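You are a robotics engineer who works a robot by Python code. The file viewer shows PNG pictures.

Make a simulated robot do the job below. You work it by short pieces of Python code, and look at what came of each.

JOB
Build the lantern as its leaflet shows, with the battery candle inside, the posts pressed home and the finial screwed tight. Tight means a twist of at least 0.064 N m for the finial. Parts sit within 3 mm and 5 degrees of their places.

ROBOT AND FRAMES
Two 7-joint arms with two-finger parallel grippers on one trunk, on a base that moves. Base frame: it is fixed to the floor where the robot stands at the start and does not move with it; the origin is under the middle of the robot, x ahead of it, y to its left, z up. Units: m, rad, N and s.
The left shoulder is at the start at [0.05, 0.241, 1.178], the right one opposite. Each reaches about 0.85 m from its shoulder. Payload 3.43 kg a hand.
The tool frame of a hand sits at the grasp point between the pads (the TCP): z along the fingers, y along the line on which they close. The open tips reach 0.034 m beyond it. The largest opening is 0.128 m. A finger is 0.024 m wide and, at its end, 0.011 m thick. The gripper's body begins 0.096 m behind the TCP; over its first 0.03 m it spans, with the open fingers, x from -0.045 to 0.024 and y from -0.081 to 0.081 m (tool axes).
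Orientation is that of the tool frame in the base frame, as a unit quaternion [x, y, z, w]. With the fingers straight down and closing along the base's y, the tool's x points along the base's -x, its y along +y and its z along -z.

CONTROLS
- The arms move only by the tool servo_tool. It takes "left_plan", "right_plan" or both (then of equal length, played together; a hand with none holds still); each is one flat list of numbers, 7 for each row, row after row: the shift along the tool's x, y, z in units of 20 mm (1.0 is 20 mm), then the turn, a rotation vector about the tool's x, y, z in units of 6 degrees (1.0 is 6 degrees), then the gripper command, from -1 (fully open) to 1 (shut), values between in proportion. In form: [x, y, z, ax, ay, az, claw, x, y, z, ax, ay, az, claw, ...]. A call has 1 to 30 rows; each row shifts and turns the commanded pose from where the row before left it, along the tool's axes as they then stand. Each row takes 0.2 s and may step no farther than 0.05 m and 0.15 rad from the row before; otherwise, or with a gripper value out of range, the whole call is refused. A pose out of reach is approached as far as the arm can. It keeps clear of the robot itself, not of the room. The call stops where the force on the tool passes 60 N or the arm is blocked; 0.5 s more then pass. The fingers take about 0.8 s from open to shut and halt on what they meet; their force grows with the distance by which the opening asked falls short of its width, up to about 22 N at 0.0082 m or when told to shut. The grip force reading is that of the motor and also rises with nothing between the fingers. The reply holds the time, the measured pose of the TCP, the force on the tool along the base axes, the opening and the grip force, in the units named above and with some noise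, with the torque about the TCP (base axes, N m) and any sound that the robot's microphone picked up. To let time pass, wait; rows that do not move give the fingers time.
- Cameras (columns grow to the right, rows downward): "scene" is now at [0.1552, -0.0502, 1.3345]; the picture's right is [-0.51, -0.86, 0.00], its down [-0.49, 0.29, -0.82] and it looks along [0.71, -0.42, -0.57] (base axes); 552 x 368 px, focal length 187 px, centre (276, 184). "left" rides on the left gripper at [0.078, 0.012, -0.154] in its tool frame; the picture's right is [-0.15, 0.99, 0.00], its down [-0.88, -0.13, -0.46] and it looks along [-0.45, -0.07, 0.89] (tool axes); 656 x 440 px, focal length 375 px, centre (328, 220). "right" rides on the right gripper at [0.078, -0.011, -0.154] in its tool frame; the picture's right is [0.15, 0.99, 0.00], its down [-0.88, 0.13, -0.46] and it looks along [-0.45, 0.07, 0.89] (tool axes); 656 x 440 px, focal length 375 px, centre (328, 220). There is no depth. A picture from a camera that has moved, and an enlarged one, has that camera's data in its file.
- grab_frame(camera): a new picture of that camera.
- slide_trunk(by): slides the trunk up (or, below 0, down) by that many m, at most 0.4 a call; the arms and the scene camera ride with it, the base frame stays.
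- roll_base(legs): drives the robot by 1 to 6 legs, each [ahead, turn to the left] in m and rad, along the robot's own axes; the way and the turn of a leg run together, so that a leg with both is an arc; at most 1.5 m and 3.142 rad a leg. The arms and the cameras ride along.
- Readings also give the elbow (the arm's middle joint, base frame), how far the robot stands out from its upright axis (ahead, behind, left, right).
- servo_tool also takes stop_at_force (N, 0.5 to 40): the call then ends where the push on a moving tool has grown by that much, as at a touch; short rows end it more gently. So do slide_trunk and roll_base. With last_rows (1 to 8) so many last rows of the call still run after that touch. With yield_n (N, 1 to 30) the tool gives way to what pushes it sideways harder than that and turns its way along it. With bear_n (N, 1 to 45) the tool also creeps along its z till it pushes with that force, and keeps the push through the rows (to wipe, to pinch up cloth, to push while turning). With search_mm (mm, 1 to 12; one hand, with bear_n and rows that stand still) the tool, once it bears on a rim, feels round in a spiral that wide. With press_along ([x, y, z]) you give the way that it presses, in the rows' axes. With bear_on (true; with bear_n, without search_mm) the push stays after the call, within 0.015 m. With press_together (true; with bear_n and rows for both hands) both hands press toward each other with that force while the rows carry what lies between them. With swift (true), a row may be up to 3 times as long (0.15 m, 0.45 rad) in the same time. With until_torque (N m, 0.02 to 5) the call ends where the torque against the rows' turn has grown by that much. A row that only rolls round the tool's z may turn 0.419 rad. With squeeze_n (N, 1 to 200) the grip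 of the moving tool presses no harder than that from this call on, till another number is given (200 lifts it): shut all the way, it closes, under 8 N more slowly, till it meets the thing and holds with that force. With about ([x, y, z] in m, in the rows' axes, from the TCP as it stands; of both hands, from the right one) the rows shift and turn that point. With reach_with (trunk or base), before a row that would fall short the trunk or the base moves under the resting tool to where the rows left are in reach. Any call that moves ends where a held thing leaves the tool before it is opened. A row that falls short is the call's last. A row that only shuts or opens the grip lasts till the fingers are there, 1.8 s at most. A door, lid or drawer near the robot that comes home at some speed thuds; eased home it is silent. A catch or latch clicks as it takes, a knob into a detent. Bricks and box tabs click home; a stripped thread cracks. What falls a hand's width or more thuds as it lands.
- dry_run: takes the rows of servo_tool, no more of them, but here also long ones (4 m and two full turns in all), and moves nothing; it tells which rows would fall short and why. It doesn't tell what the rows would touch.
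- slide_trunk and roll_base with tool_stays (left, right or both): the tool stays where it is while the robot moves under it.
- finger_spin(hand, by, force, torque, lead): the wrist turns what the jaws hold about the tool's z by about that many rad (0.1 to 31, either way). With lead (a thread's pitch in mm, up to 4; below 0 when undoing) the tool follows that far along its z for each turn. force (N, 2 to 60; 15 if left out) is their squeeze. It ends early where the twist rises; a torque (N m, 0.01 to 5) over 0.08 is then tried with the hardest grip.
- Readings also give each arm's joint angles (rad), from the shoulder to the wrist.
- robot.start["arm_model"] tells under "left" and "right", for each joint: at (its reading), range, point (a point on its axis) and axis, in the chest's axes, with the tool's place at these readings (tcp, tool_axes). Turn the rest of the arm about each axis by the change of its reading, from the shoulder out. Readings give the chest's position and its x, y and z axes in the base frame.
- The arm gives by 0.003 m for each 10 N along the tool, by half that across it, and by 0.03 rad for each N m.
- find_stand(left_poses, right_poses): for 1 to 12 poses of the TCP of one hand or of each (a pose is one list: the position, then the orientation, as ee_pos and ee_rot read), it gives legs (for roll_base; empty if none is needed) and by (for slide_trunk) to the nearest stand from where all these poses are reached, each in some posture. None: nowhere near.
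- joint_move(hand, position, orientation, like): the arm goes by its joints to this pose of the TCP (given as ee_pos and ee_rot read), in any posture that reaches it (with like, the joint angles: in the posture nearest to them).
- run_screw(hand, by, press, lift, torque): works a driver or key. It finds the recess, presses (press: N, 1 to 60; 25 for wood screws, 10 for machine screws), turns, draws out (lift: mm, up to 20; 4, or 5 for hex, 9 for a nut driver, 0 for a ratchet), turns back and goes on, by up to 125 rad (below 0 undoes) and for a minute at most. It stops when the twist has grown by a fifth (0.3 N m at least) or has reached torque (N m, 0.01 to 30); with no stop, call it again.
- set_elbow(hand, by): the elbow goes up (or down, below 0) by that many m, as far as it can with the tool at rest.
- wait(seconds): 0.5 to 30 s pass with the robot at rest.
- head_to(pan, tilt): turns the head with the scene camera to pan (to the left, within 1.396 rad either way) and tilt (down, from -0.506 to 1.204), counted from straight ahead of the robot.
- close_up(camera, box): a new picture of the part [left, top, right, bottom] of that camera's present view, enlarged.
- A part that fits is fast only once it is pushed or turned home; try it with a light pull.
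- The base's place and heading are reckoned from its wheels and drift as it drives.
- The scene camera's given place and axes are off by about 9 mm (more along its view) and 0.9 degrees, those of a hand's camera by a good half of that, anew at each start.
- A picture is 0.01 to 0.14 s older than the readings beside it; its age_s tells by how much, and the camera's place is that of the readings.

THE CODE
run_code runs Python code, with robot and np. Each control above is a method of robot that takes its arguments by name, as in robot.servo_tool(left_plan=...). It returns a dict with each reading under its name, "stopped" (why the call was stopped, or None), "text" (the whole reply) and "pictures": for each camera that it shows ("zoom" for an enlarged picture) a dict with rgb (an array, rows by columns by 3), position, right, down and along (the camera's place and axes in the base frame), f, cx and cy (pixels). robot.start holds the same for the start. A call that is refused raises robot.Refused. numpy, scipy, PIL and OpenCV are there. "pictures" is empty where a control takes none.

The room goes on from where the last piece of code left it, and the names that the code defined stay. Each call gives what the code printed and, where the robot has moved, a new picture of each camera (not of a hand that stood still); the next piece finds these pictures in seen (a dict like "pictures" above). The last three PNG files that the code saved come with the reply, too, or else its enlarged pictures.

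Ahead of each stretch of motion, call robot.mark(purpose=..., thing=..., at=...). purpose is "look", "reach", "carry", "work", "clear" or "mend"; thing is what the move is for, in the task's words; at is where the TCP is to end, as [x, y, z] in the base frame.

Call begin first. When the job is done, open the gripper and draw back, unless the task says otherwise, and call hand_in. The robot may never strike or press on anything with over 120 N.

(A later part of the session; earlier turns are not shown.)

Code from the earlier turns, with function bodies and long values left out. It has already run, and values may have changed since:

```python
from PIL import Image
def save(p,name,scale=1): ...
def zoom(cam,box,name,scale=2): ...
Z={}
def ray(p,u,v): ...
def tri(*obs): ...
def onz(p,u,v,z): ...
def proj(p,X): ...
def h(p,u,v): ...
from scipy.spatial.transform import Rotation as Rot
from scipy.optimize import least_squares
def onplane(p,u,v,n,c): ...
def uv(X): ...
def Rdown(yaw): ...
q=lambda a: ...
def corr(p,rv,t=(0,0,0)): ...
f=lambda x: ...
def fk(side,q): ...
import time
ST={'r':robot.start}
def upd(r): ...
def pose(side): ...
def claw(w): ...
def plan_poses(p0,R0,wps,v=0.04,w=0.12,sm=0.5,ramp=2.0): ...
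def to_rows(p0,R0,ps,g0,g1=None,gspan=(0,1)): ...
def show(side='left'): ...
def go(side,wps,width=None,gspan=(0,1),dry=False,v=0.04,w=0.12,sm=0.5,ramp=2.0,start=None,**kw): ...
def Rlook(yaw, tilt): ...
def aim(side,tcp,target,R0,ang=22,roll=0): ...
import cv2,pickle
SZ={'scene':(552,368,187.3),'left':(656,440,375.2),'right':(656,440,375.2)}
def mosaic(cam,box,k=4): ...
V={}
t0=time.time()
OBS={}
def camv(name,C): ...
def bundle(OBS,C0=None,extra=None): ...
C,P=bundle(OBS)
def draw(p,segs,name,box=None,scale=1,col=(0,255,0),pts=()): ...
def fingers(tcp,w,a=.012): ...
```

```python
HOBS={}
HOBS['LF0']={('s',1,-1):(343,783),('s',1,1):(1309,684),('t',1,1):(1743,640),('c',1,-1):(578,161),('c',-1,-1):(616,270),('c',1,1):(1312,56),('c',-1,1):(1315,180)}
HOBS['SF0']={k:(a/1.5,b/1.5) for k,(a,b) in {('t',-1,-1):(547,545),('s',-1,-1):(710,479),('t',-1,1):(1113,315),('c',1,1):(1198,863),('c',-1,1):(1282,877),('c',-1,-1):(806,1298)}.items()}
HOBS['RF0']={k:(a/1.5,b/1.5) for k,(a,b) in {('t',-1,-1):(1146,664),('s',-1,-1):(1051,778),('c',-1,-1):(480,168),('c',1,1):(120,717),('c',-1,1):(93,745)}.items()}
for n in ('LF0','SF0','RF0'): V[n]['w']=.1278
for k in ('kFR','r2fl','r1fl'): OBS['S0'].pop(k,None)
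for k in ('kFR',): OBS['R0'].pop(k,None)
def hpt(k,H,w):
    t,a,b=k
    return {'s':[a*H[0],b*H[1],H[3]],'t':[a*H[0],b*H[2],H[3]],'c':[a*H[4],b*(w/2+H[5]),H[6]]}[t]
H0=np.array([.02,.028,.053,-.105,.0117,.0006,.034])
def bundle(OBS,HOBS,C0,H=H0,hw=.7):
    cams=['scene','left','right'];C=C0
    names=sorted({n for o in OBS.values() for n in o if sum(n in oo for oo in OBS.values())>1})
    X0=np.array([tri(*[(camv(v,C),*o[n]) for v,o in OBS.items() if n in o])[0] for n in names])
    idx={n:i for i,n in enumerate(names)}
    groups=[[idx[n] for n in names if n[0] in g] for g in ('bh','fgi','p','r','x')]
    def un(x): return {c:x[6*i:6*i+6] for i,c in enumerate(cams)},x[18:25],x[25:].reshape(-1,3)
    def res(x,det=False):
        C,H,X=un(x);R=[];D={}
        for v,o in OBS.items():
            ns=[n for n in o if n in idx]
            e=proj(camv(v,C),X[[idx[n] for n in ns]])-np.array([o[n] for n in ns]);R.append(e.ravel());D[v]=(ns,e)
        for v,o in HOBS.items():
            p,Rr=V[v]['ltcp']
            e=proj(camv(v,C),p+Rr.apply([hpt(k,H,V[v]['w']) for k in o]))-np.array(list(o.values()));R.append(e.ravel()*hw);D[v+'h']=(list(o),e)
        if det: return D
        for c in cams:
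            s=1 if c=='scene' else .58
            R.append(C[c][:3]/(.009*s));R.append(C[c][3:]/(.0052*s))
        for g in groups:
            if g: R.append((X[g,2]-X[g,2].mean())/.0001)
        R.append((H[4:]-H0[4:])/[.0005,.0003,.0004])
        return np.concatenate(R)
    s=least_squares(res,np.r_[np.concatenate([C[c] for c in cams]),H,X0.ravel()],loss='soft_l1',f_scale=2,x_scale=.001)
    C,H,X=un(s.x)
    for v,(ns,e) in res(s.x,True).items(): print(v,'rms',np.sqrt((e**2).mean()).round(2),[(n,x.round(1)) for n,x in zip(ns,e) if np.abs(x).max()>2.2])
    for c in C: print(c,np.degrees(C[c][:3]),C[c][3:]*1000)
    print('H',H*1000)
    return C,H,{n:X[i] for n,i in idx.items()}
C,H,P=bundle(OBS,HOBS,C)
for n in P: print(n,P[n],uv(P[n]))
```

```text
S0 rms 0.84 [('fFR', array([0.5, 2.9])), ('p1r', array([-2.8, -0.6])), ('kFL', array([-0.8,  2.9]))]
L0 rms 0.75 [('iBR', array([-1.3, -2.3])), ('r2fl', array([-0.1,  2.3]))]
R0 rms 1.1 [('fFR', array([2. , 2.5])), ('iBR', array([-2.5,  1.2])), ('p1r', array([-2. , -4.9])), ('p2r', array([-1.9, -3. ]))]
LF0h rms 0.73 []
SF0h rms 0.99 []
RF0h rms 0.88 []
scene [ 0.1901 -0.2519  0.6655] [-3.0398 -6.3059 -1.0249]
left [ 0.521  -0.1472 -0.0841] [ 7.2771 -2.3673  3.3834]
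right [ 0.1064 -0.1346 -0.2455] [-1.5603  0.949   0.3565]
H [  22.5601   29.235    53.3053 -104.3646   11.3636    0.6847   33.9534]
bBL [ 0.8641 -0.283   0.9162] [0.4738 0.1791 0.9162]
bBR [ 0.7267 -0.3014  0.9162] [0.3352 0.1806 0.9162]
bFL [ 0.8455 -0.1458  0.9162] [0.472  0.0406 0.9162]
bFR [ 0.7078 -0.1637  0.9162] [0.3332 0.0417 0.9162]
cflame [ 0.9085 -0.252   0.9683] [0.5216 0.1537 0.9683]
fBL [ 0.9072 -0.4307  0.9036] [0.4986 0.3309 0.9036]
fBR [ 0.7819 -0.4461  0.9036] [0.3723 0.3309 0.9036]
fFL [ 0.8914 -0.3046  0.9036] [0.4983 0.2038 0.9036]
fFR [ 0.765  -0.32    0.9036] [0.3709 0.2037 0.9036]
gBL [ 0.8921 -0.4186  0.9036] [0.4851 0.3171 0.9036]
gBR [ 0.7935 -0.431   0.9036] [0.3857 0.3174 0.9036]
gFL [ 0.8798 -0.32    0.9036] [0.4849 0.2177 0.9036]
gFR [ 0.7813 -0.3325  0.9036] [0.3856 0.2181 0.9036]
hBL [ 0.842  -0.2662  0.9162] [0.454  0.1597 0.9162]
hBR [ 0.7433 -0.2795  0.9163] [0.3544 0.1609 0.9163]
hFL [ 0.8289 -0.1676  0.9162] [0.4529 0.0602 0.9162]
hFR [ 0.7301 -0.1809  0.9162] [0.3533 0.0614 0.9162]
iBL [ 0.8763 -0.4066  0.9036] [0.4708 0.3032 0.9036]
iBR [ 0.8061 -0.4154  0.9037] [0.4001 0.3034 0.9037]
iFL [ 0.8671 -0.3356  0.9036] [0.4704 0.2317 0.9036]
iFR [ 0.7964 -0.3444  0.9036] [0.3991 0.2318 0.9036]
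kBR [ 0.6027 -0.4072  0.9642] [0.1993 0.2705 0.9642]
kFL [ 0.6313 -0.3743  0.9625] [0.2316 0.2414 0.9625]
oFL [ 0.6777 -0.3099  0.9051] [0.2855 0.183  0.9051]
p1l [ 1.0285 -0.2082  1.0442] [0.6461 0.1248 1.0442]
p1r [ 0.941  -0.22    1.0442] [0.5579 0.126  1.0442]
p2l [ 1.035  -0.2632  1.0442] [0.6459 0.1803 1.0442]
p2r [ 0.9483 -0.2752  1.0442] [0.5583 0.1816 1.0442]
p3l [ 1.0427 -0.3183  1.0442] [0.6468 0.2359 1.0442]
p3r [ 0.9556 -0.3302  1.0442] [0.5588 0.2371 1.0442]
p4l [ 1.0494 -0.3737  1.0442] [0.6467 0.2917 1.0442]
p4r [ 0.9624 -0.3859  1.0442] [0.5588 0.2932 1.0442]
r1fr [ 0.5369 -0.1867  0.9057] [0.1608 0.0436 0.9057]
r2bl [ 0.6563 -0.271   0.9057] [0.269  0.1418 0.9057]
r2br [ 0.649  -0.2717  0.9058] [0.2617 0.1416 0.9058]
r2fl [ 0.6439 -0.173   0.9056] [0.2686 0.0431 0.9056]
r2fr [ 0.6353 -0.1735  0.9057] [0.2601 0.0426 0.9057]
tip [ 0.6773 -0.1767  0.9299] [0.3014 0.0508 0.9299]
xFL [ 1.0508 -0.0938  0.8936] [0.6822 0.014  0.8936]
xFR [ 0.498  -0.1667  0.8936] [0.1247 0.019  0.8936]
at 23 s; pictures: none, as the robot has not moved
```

```python
from scipy.ndimage import map_coordinates
TH=7.55;RW=Rot.from_euler('z',TH,degrees=True);OW=np.array([.7861,-.2236,0])
def W(x,y,z): return OW+RW.apply([x,y,z])
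def toW(X): return RW.inv().apply(np.array(X)-OW)
def samp(segs,step=.001,m=.12):
    Pp=[];T=[]
    for s in segs:
        a,b=np.array(s[0]),np.array(s[1]);n=s[2] if len(s)>2 and isinstance(s[2],int) else 5
        t=np.linspace(m,1-m,n)[:,None] if n>1 else np.array([[.5]])
        Pp.append(a+(b-a)*t);T.append(np.tile((b-a)/np.linalg.norm(b-a),(n,1)))
    return np.concatenate(Pp),np.concatenate(T)
def prep(p):
    if 'lg' not in p: p['lg']=cv2.GaussianBlur(np.sqrt(p['rgb'].astype(np.float32)+10)*20,(0,0),.8)
    return p['lg']
def edgesearch(p,Pp,T,rad,thr):
    im=prep(p);a=proj(p,Pp);t=proj(p,Pp+T*1e-4)-a;t/=np.linalg.norm(t,axis=1)[:,None];n=np.c_[-t[:,1],t[:,0]]
    s=np.arange(-rad-1,rad+1.01,.5)
    q=a[:,None,None]+n[:,None,None]*s[None,:,None,None]+t[:,None,None]*np.array([-2,-1,0,1,2.])[None,None,:,None]-.5
    pr=np.stack([map_coordinates(im[...,c],[q[...,1],q[...,0]],order=1,mode='nearest').mean(2) for c in range(3)],-1)
    g=np.linalg.norm(pr[:,2:]-pr[:,:-2],axis=2);s=s[1:-1]
    loc=np.zeros_like(g,bool);loc[:,1:-1]=(g[:,1:-1]>=g[:,:-2])&(g[:,1:-1]>g[:,2:])
    sc=np.where(loc&(g>thr),np.sqrt(g)*np.exp(-.5*(s/(rad*.7))**2),0);i=np.clip(sc.argmax(1),1,len(s)-2);k=np.arange(len(i))
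    d=s[i]+.25*(g[k,i-1]-g[k,i+1])/np.minimum(g[k,i-1]-2*g[k,i]+g[k,i+1],-1e-6)
    ok=(sc.max(1)>0)&(a[:,0]>rad+3)&(a[:,1]>rad+3)&(a[:,0]<im.shape[1]-rad-3)&(a[:,1]<im.shape[0]-rad-3)
    return a+n*np.where(ok,d,0)[:,None],n,ok
def fit(model,x0,views,rads=(8,4,2.5),thr=4,sig=None,quiet=False):
    # model(x,view) -> segments
    x=np.array(x0,float);x0=x.copy()
    for rad in rads:
        E=[edgesearch(p,*samp(model(x,p)),rad,thr) for p in views]
        def res(x,det=False):
            R=[(((proj(p,samp(model(x,p))[0])-e[0])*e[1]).sum(1))[e[2]] for p,e in zip(views,E)]
            if det: return R
            if sig is not None: R.append((x-x0)/np.array(sig))
            return np.concatenate(R)
        x=least_squares(res,x,loss='cauchy',f_scale=max(.7,rad/4),x_scale=.001).x
    if not quiet: print('fit',[(len(r),len(e[2]),round(float(np.median(np.abs(r))),2) if len(r) else None) for r,e in zip(res(x,True),E)])
    return x
def circ(c,r,n=48):
    a=np.linspace(0,2*np.pi,n+1);Q=np.array(c)+np.c_[np.cos(a),np.sin(a),0*a]*r/np.cos(np.pi/n);return [(Q[i],Q[i+1],1) for i in range(n)]
def poly(c,yaw,pts,n=5,closed=True):
    R=Rot.from_euler('z',yaw) if np.isscalar(yaw) else yaw
    pts=np.array(pts,float)
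    if pts.shape[1]==2: pts=np.c_[pts,np.zeros(len(pts))]
    Q=np.array(c)+R.apply(pts);m=len(Q);return [(Q[i],Q[(i+1)%m],n) for i in range(m if closed else m-1)]
def sq(a,b=None,o=(0,0)):
    b=a if b is None else b;return np.array([[a,b],[-a,b],[-a,-b],[a,-b]])+o
def postsec(a,g,d):
    q=np.array([[d,-g],[d,g],[a,g],[a,a],[g,a]]);M=np.array([[0,-1],[1,0]]);return np.concatenate([q@np.linalg.matrix_power(M,k).T for k in range(4)])
def sheet(views,segs,name,size=500,pad=25,cols=3):
    ims=[]
    for p in views:
        S=segs(p) if callable(segs) else segs
        a=proj(p,np.array([s[k] for s in S for k in (0,1)]));c=(a.min(0)+a.max(0))/2;hw=int((a.max(0)-a.min(0)).max()/2+pad)
        q=dict(p);B=hw+1500;q['rgb']=cv2.warpAffine(p['rgb'],np.array([[1,0,hw-int(c[0])],[0,1,hw-int(c[1])]],float),(2*hw,2*hw));q['cx']=p['cx']+hw-int(c[0]);q['cy']=p['cy']+hw-int(c[1])
        ims.append(cv2.resize(draw(q,[s[:2] if (len(s)<3 or isinstance(s[2],int)) else s for s in S],None,scale=size/(2*hw)),(size,size)))
    im=np.concatenate(ims,1)
    if name: Image.fromarray(im).save(name)
    return im
vs=[camv(n,C) for n in ('L0','S0','R0')]
X,e=tri((vs[0],644,545),(vs[1],616,415),(vs[2],1127,516));print(X,e)
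cd=fit(lambda x,p:circ(x[:3],x[3]),np.r_[X,.018],vs);print('candle',cd,toW(cd[:3]))
rc=fit(lambda x,p:circ(x[:3],x[3]),[.7861,-.2236,.9162,.0195],vs);print('seat',rc,toW(rc[:3]))
def basem(x,p=None):
    S=poly(x[:3],x[3],sq(x[4]),20)+circ(x[:3],x[7])
    for a in (-1,1):
        for b in (-1,1): S+=poly(x[:3],x[3],sq(x[6],o=(a*x[5],b*x[5])),4)
    return S
bs=fit(basem,[.7861,-.2236,.9162,np.radians(7.6),.0693,.04975,.0061,rc[3]],vs,rads=(4,2.5));print('base',bs,np.degrees(bs[3]))
X,e=tri((vs[0],221,832),(vs[1],411,392),(vs[2],1530,452));print('pin',X,e,toW(X))
Image.fromarray(np.concatenate([sheet(vs,circ(cd[:3],cd[3]),None,600),sheet(vs,basem(bs),None,600)])).save('a.png')
```

```text
[ 0.909  -0.2517  0.9446] [0.0004, 0.0007, 0.0004]
fit [(44, 48, 0.2), (48, 48, 0.45), (45, 48, 0.41)]
candle [ 0.9085 -0.2518  0.9459  0.0187] [ 0.1176 -0.044   0.9459]
fit [(48, 48, 0.43), (48, 48, 0.64), (48, 48, 0.18)]
seat [ 0.7858 -0.2234  0.9166  0.0194] [-0.0003  0.0002  0.9166]
fit [(174, 192, 0.52), (192, 192, 0.57), (192, 192, 0.27)]
base [ 0.7858 -0.2234  0.9166  0.1326  0.0695  0.0497  0.0063  0.0193] 7.5996064025414665
pin [ 0.891  -0.1491  1.0653] [0.0004, 0.0009, 0.0013] [0.1137 0.0601 1.0653]
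at 23 s; pictures: a.png
```

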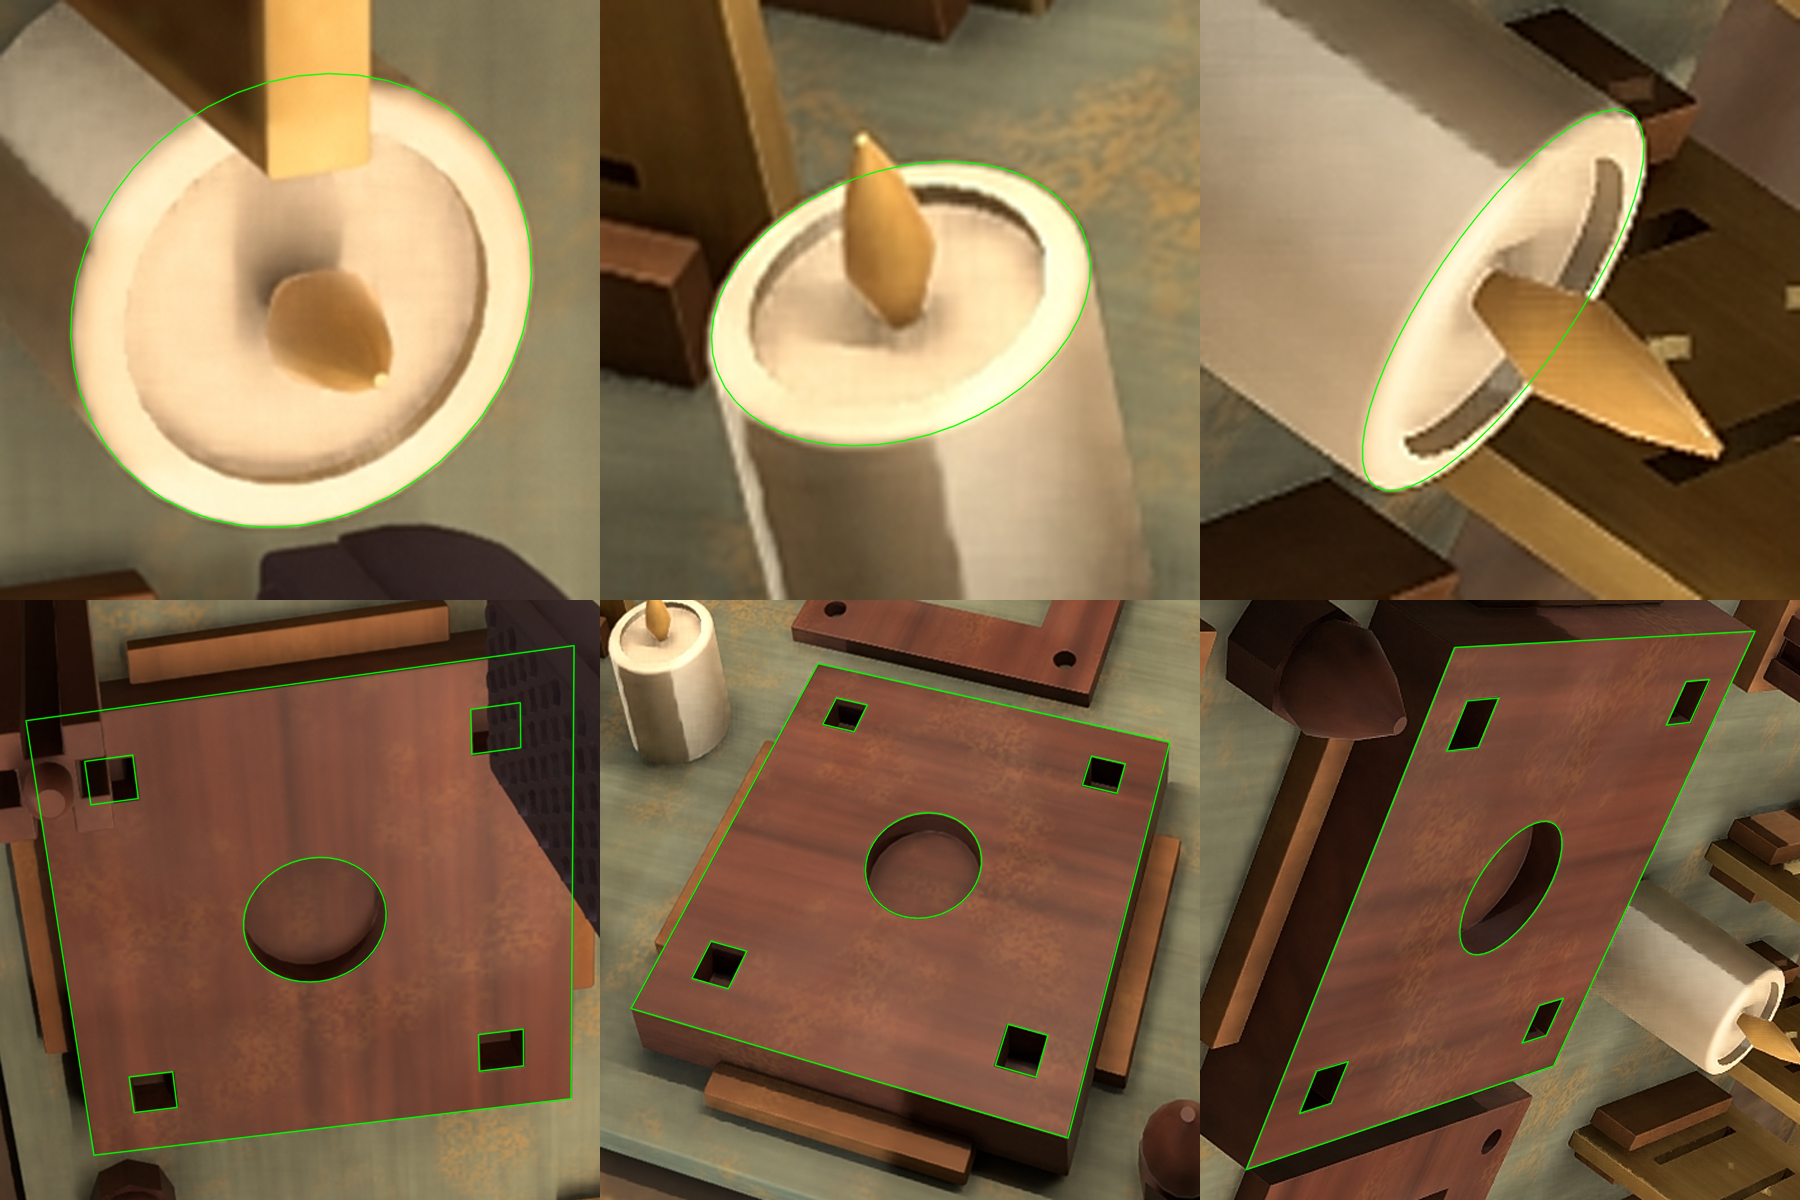

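```python
TH=7.6;RW=Rot.from_euler('z',TH,degrees=True);OW=np.array([.7858,-.2234,0])
V['SS']=mosaic('scene',[120,0,552,70],4);save(V['SS'],'b.png')
V['LP']=mosaic('left',[280,0,390,225],6)
lp=camv('LP',C)
def postm(x,p=None): return poly(x[:3],x[3],postsec(x[4],x[5],x[6]),3)
PT=[]
for i in range(3):
    x=fit(postm,np.r_[W(.1137+.042*i,.060,1.057),np.radians(TH),.0105,.0035,.0045],[lp,vs[1]],rads=(12,8,4,2.5),sig=[.01,.01,.001,.1,.001,.001,.001]);PT.append(x);print(toW(x[:3]),np.degrees(x[3]),x[4:])
Image.fromarray(np.concatenate([sheet([lp,vs[1],vs[2]],postm(x),None,450) for x in PT])).save('a.png')
RU=Rlook(TH+180,0)
print(toW(pose('left')[0]),np.degrees((RU.inv()*pose('left')[1]).as_rotvec()))
```

```text
fit [(58, 60, 0.19), (59, 60, 0.44)]
[0.1138 0.0597 1.0581] 7.581946815925252 [0.0098 0.0034 0.0048]
fit [(42, 60, 0.17), (59, 60, 0.59)]
[0.1584 0.0597 1.0582] 7.632903045012842 [0.0098 0.0034 0.0045]
fit [(21, 60, 0.2), (39, 60, 1.13)]
[0.1975 0.0601 1.0571] 7.595568060180254 [0.0106 0.0041 0.004 ]
[0.1446 0.0664 1.1489] [-0.1219  0.1067 -0.0815]
at 23 s; pictures: b.png, a.png
```

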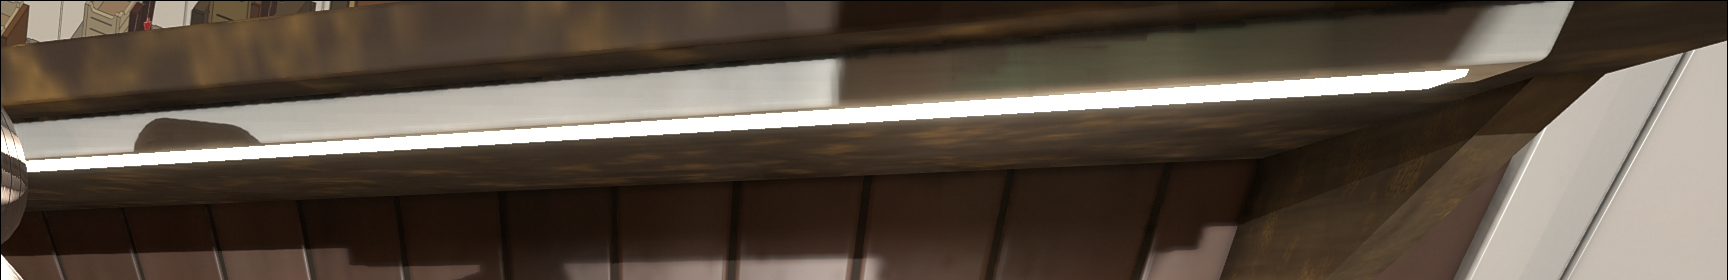

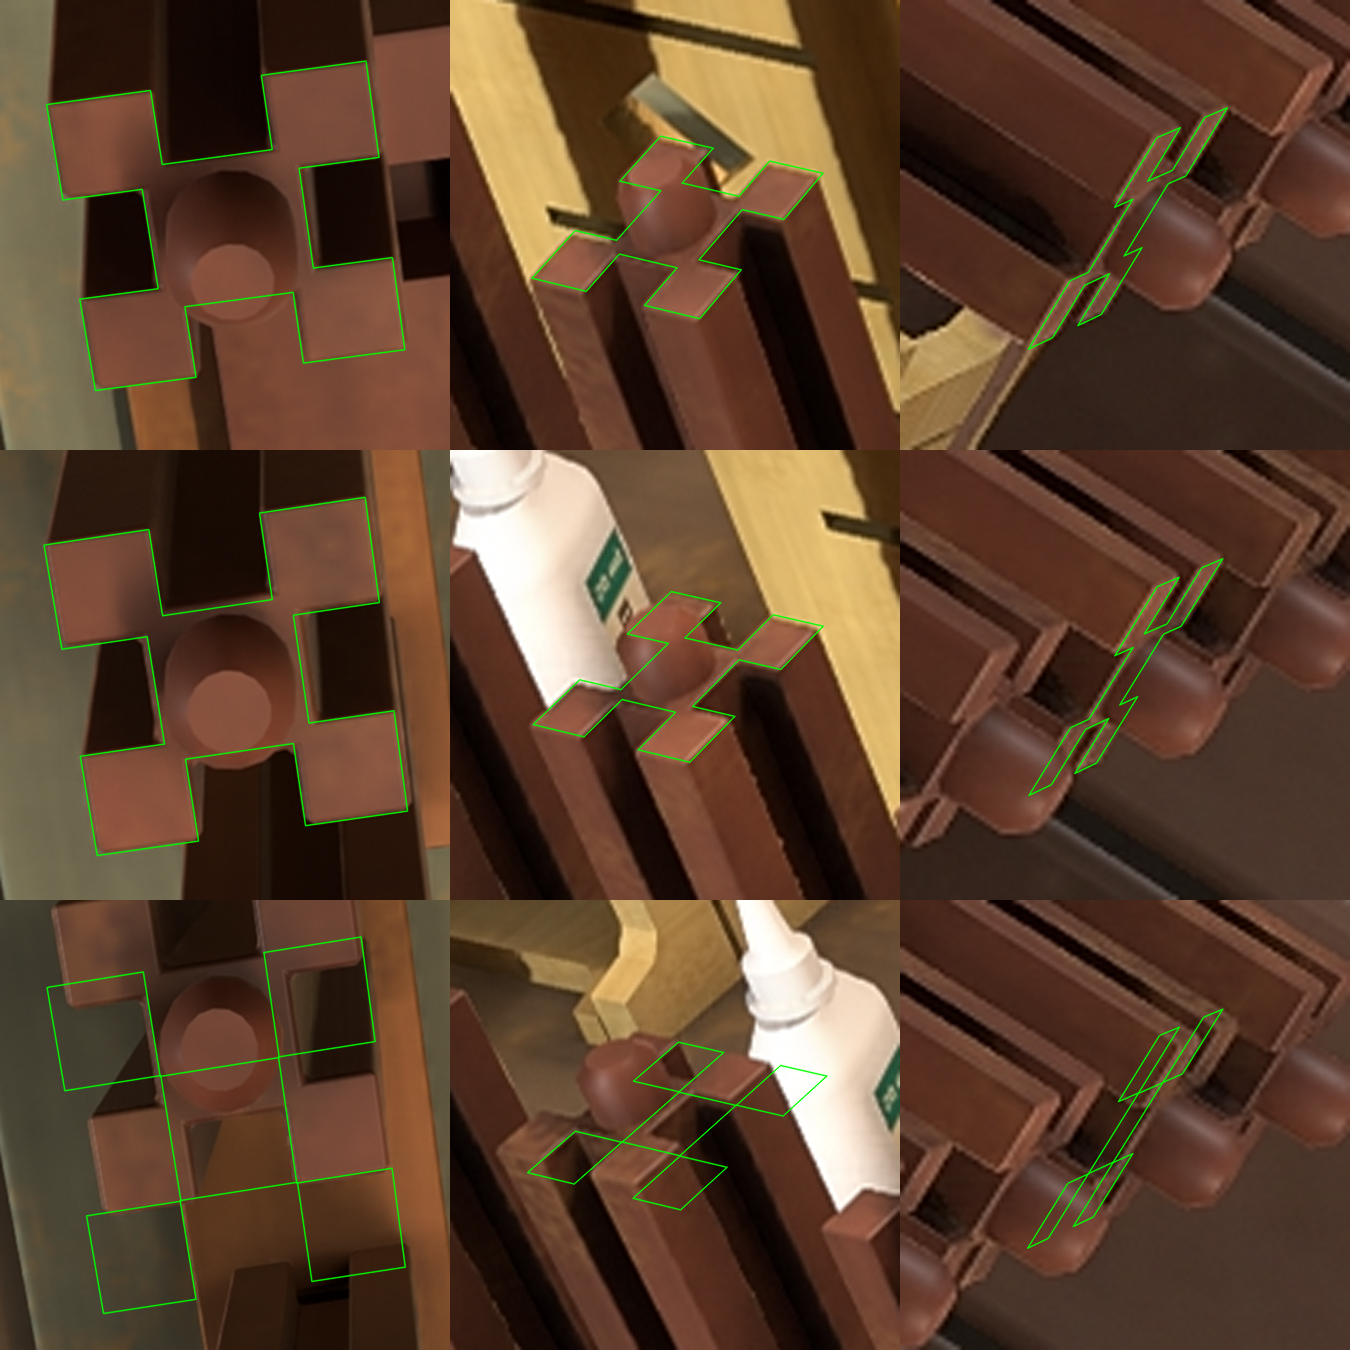

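```python
ss=camv('SS',C);cs=lambda p:corr(p,C['scene'][:3],C['scene'][3:])
X,e=tri((ss,1546,59),h(cs(Z['s2d']),125,403));print('lamp corner',toW(X),e)
print('drift check',toW(onz(cs(Z['b']),296/2,505/2,.9166)))
for z in (1.398,1.402,1.406):
    print([toW(onz(ss,u,v,z)) for u,v in [(10,104),(500,73),(835,51)]],[toW(onz(ss,u,v,z-.016)) for u,v in [(500,125),(1546,59),(1440,88)]])
cX,cY=toW(cd[:3])[:2]
wp=[(W(cX+.012,.015,1.115),RU),(W(cX,cY,1.08),RU),(W(cX,cY,1.01),RU)]
ps=go('left',wp,width=.06,dry=True,v=.03)
for p,R in ps: print(toW(p))
```

```text
lamp corner [-0.3032 -0.0746  1.3943] [0.0001, 0.0001]
drift check [-0.0856  0.0707  0.9166]
[array([0.163 , 0.0036, 1.398 ]), array([-0.012, -0.011,  1.398]), array([-0.11  , -0.0183,  1.398 ])] [array([-0.0214,  0.0142,  1.382 ]), array([-0.2603,  0.0088,  1.382 ]), array([-0.2564, -0.0199,  1.382 ])]
[array([ 0.1847, -0.016 ,  1.402 ]), array([-0.0033, -0.0316,  1.402 ]), array([-0.1087, -0.0394,  1.402 ])] [array([-0.01  , -0.0125,  1.386 ]), array([-0.2743, -0.0185,  1.386 ]), array([-0.2701, -0.0503,  1.386 ])]
[array([ 0.2064, -0.0355,  1.406 ]), array([ 0.0054, -0.0523,  1.406 ]), array([-0.1073, -0.0606,  1.406 ])] [array([ 0.0014, -0.0393,  1.39  ]), array([-0.2884, -0.0458,  1.39  ]), array([-0.2837, -0.0807,  1.39  ])]
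9 every row is in reach
[0.1429 0.0605 1.145 ]
[0.1379 0.0428 1.1333]
[0.1313 0.0191 1.1179]
[ 0.1258 -0.0052  1.1031]
[ 0.121  -0.0291  1.0881]
[ 0.1182 -0.0428  1.0672]
[ 0.1179 -0.0444  1.039 ]
[ 0.1179 -0.0444  1.0173]
[ 0.1179 -0.0444  1.01  ]
at 23 s; pictures: scene
```

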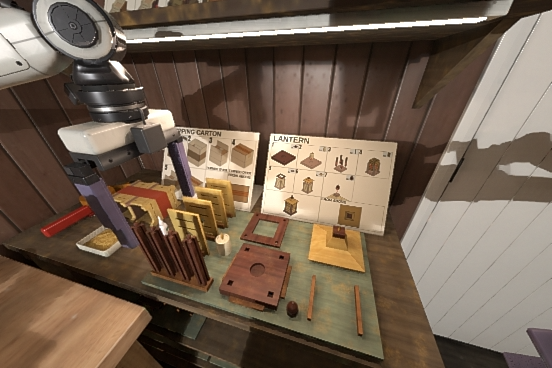

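```python
V['RS']=mosaic('right',[400,140,656,380],4)
S=[(W(-.3,y,1.406),W(.86,y,1.406),c) for y,c in [(-.04,(255,0,0)),(-.06,(0,255,0)),(-.08,(0,0,255))]]
draw(camv('RS',C),S,'a.png')
V['SS2']=mosaic('scene',[0,0,140,120],6);save(V['SS2'],'b.png')
print(camv('RS',C)['position'],toW(camv('RS',C)['position']),toW(ss['position']))
```

```text
[ 0.2536 -0.065   1.1715] [-0.5065  0.2274  1.1715] [-0.128   0.2655  1.3444]
at 23 s; pictures: a.png, b.png
```

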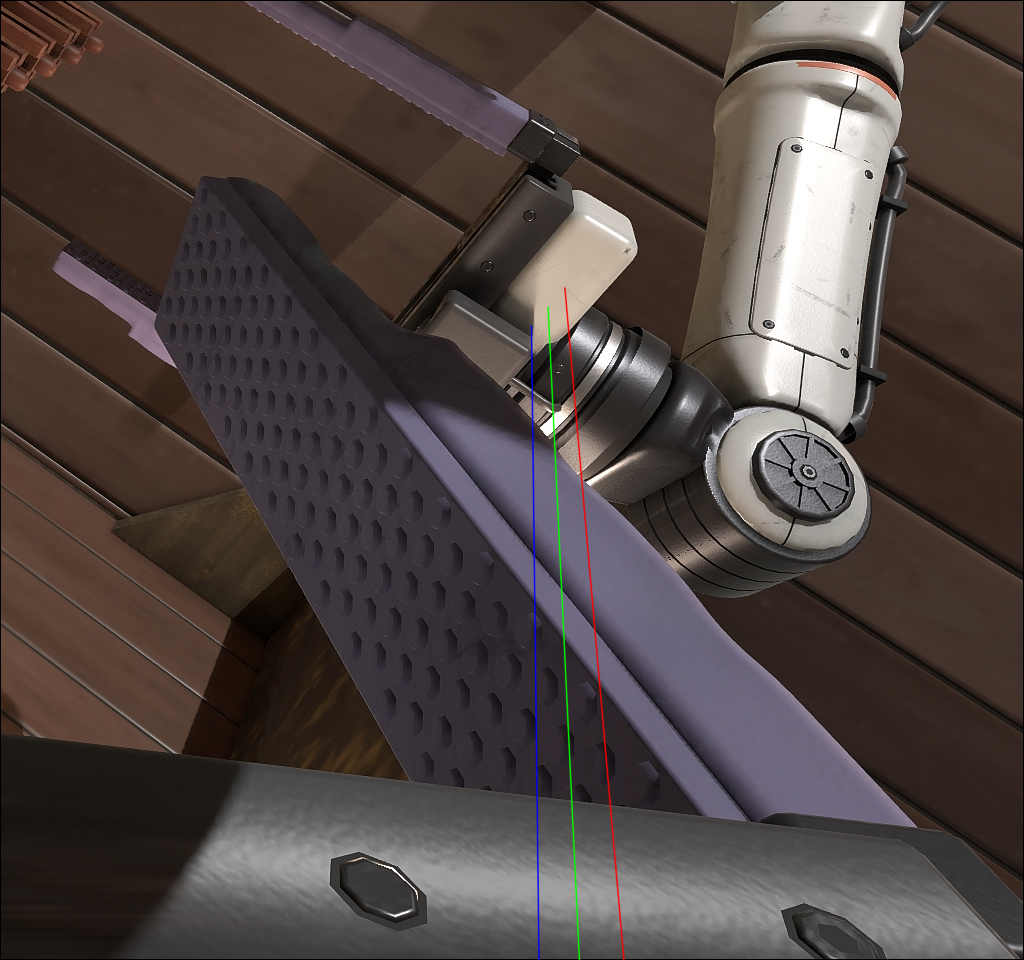

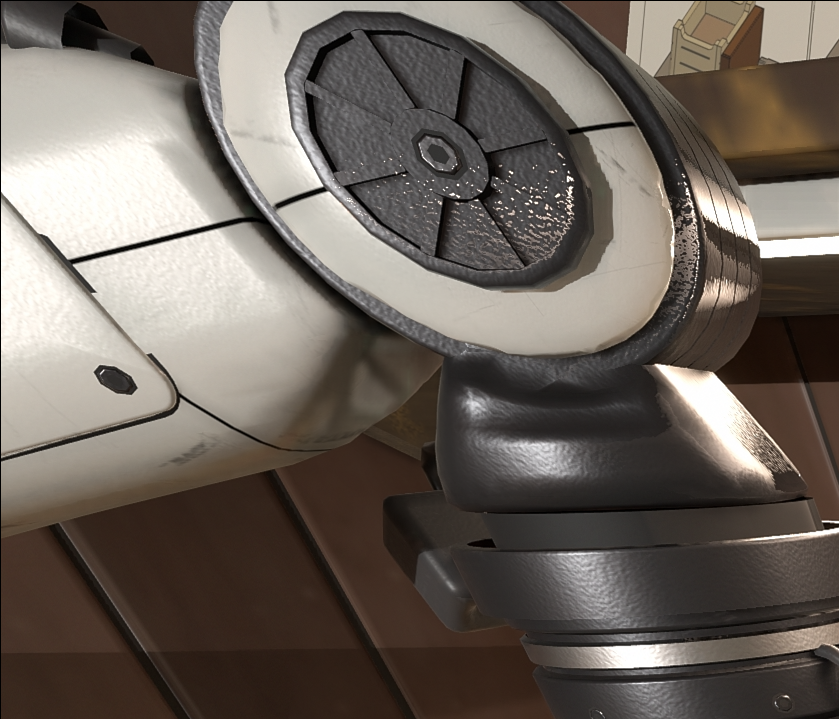

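```python
rs=camv('RS',C)
def lineX(obs,x0):
    def res(x):
        R=[]
        for p,u,v in obs:
            o,d=ray(p,u,v);n=np.cross(d,RW.apply([1,0,0]));n/=np.linalg.norm(n);R.append((W(0,*x)-o)@n)
        return R
    s=least_squares(res,x0);return s.x,s.fun
x,e=lineX([(rs,268,640),(rs,233,762),(ss,30,212),(ss,615,187),(ss,1260,158)],[-.45,1.4]);print(x,e)
z=x[1]
print([toW(onz(ss,u,v,z)) for u,v in [(10,104),(500,73),(835,51)]],[toW(onz(ss,u,v,z)) for u,v in [(30,122),(835,59)]])
def wristm(x,p=None):
    q=ST['r']['left_joint angles'];t,R,pts=fk('left',q);Rc=np.array(ST['r']['chest axes']).T
    fa=Rc@(pts[5]-pts[4]);p_,R_=pose('left');zt=R_.apply([0,0,1]);ax=np.cross(fa,zt);ax/=np.linalg.norm(ax);c=p_-.236*zt;b=np.cross(ax,zt)
    a=np.linspace(0,2*np.pi,33);S=[]
    for s in (x[1],-x[2]):
        Q=c+s*ax+x[0]*(np.outer(np.cos(a),zt)+np.outer(np.sin(a),b));S+=[(Q[i],Q[i+1]) for i in range(32)]
    return S
sheet([rs,camv('SS2',C)],wristm([.035,.035,.035]),'a.png',700);
```

```text
[-0.4273  1.406 ] [ 0.0015 -0.0015 -0.0006  0.0003  0.0002]
[array([ 0.2064, -0.0355,  1.406 ]), array([ 0.0054, -0.0523,  1.406 ]), array([-0.1073, -0.0607,  1.406 ])] [array([ 0.234 , -0.0672,  1.406 ]), array([-0.1069, -0.0713,  1.406 ])]
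at 23 s; pictures: a.png
```

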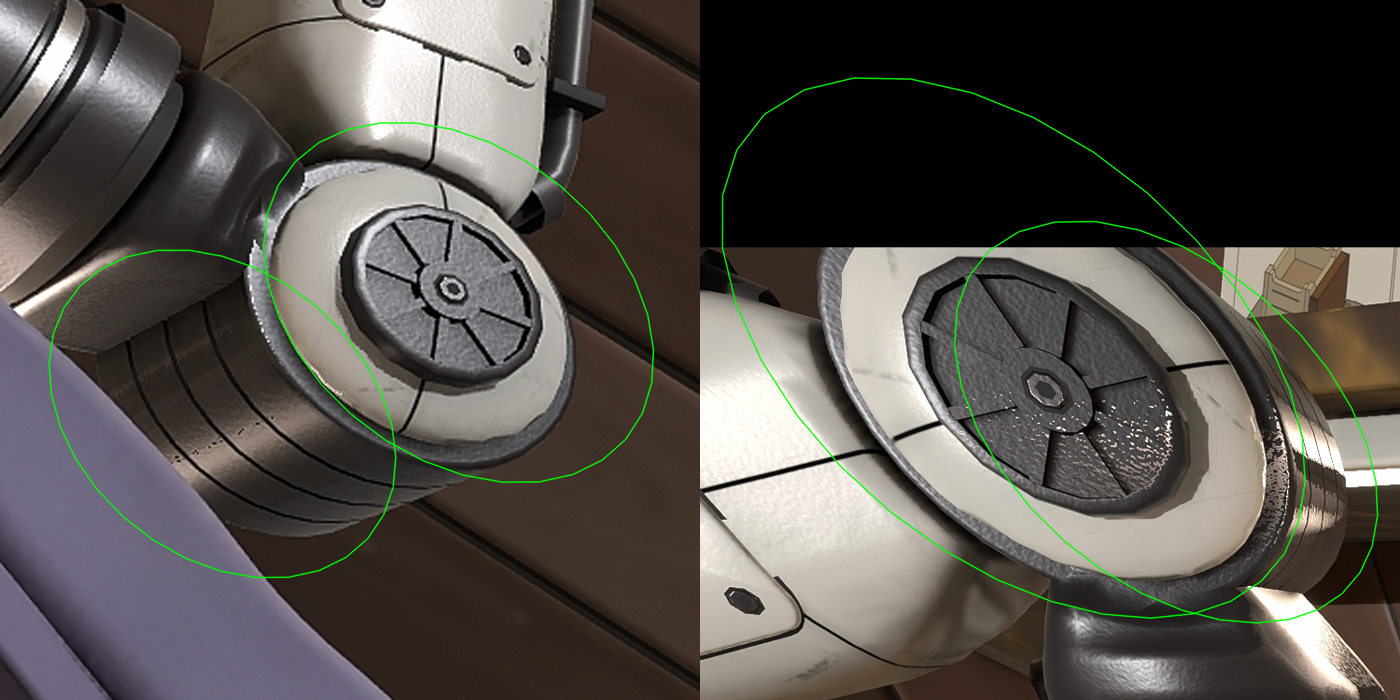

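```python
V['SS3']=mosaic('scene',[125,0,400,50],6);q=camv('SS3',C);q=dict(q);q['rgb']=(255*(q['rgb']/255.)**.5).astype(np.uint8)
a=q['rgb'].copy()
S=[(W(x,y,1.406),W(x+.01,y,1.406),c) for y,c in [(-.03,(255,0,0)),(-.04,(0,255,0)),(-.05,(0,0,255)),(-.06,(255,255,0))] for x in np.arange(-.2,.2,.04)]
b=draw(q,S,None)
Image.fromarray(np.concatenate([a,b])).save('a.png')
```

```text
at 23 s; pictures: a.png
```

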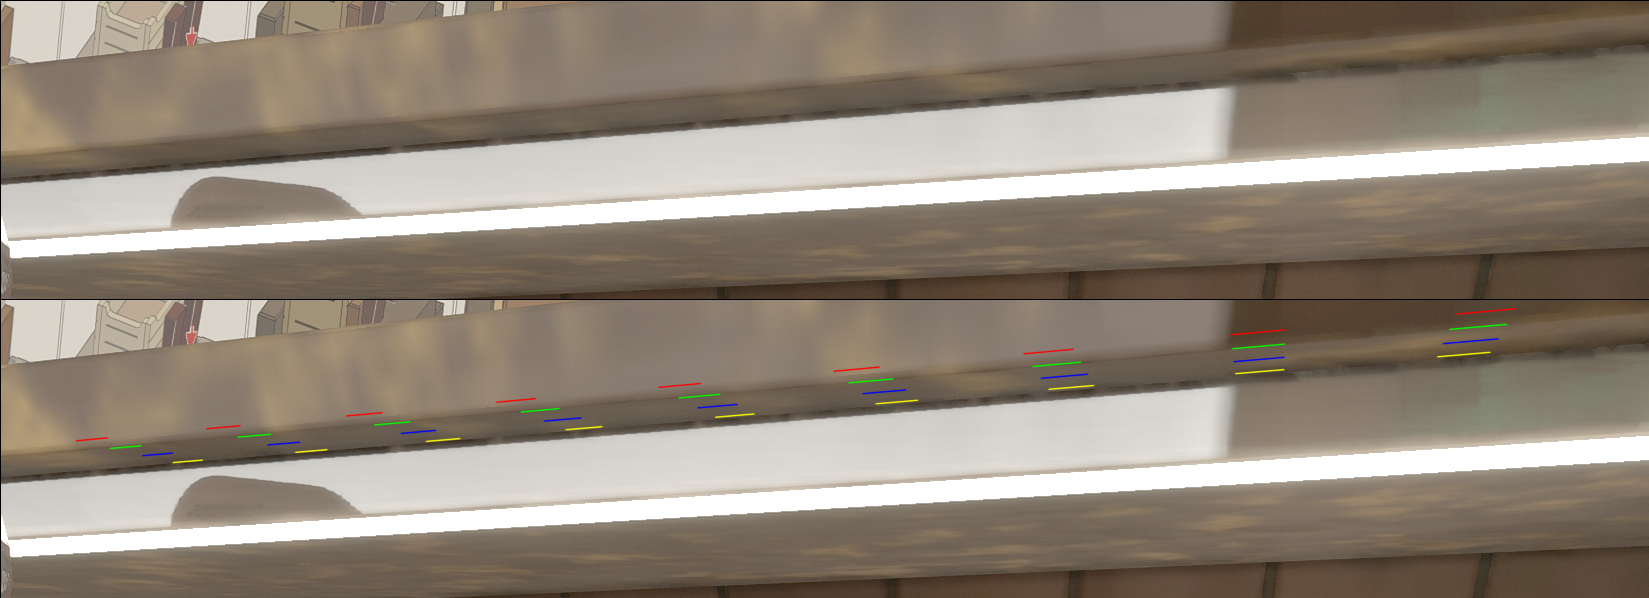

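```python
robot.mark(purpose='reach',thing='battery candle',at=list(W(cX,cY,.955)))
wp=[(W(cX+.008,.0,1.125),RU),(W(cX,cY,1.088),RU),(W(cX,cY,1.0),RU)]
r=go('left',wp,width=.06,gspan=(0,.5),v=.03)
def rep(Rt=None):
    p,R=pose('left');print('W',toW(p),'rot err',np.degrees(((Rt or RU).inv()*R).as_rotvec()),'elbowW',toW(ST['r']['left_elbow']),'base',ST['r']['robot x, y, heading'],'R',ST['r'].get('right_ee_pos'))
rep();print(r['text'])
V['L1']=mosaic('left',[0,0,656,350],3);V['L1']['w']=ST['r']['left_gripper_width']
l1=camv('L1',C)
draw(l1,[s[:2] for s in basem(bs)+circ(cd[:3],cd[3])]+fingers(pose('left'),V['L1']['w']+.0014,.0114),'a.png')
V['S1']=mosaic('scene',[120,150,390,340],6);V['S1']['w']=V['L1']['w']
draw(camv('S1',C),[s[:2] for s in basem(bs)+circ(cd[:3],cd[3])]+fingers(pose('left'),V['L1']['w']+.0014,.0114),'b.png');
```

```text
t 25.5 stop None |pos [0.9086, -0.2518, 0.9995] rot [0.998, 0.066, 0.0, 0.001] F [-0.9, -0.7, 0.0] M [0.0, -0.01, 0.0] w 0.0601 gf 0.1 q [-0.654, 2.166, 0.578, 1.881, 1.974, -1.286, -0.798] elbow [1.0659, -0.0073, 1.3133] chest [0.5829, 0.1871, 1.1777]
W [ 0.118  -0.0444  0.9995] rot err [-0.1143 -0.0076  0.0328] elbowW [0.3062 0.1772 1.3133] base [0.587, 0.1865, -1.614] R [0.4099, -0.1263, 1.1306]
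clock: 25.5
left_ee_pos: [0.9086, -0.2518, 0.9995]
left_ee_rot: [0.998, 0.066, 0.0, 0.001]
left_wrist_force: [-0.9, -0.7, 0.0]
left_moment: [0.0, -0.01, 0.0]
left_gripper_width: 0.0601
left_grasp_force: 0.1
left_joint angles: [-0.654, 2.166, 0.578, 1.881, 1.974, -1.286, -0.798]
left_elbow: [1.0659, -0.0073, 1.3133]
right_ee_pos: [0.4099, -0.1263, 1.1306]
right_ee_rot: [0.481, 0.71, 0.31, 0.41]
right_wrist_force: [-0.3, 0.6, 0.0]
right_moment: [-0.01, 0.01, 0.02]
right_gripper_width: 0.128
right_grasp_force: 0.1
right_joint angles: [-1.127, 1.684, 1.333, 2.168, -0.49, 1.11, -3.011]
right_elbow: [0.0327, 0.1091, 1.1961]
left joints allow a turn about the tool's z of: [2.269, -4.014]
trunk travel left (down, up): [-0.348, 0.053]
robot x, y, heading: [0.587, 0.1865, -1.614]
stands out: [0.492, 0.28, 0.566, 0.61]
chest position: [0.5829, 0.1871, 1.1777]
chest axes: [[-0.0395, -0.9992, 0.0], [0.9992, -0.0395, 0.0], [0.0, 0.0, 1.0]]
head pan, tilt: [0.449, 0.552]
at 26 s; pictures: scene, left, a.png, b.png
```

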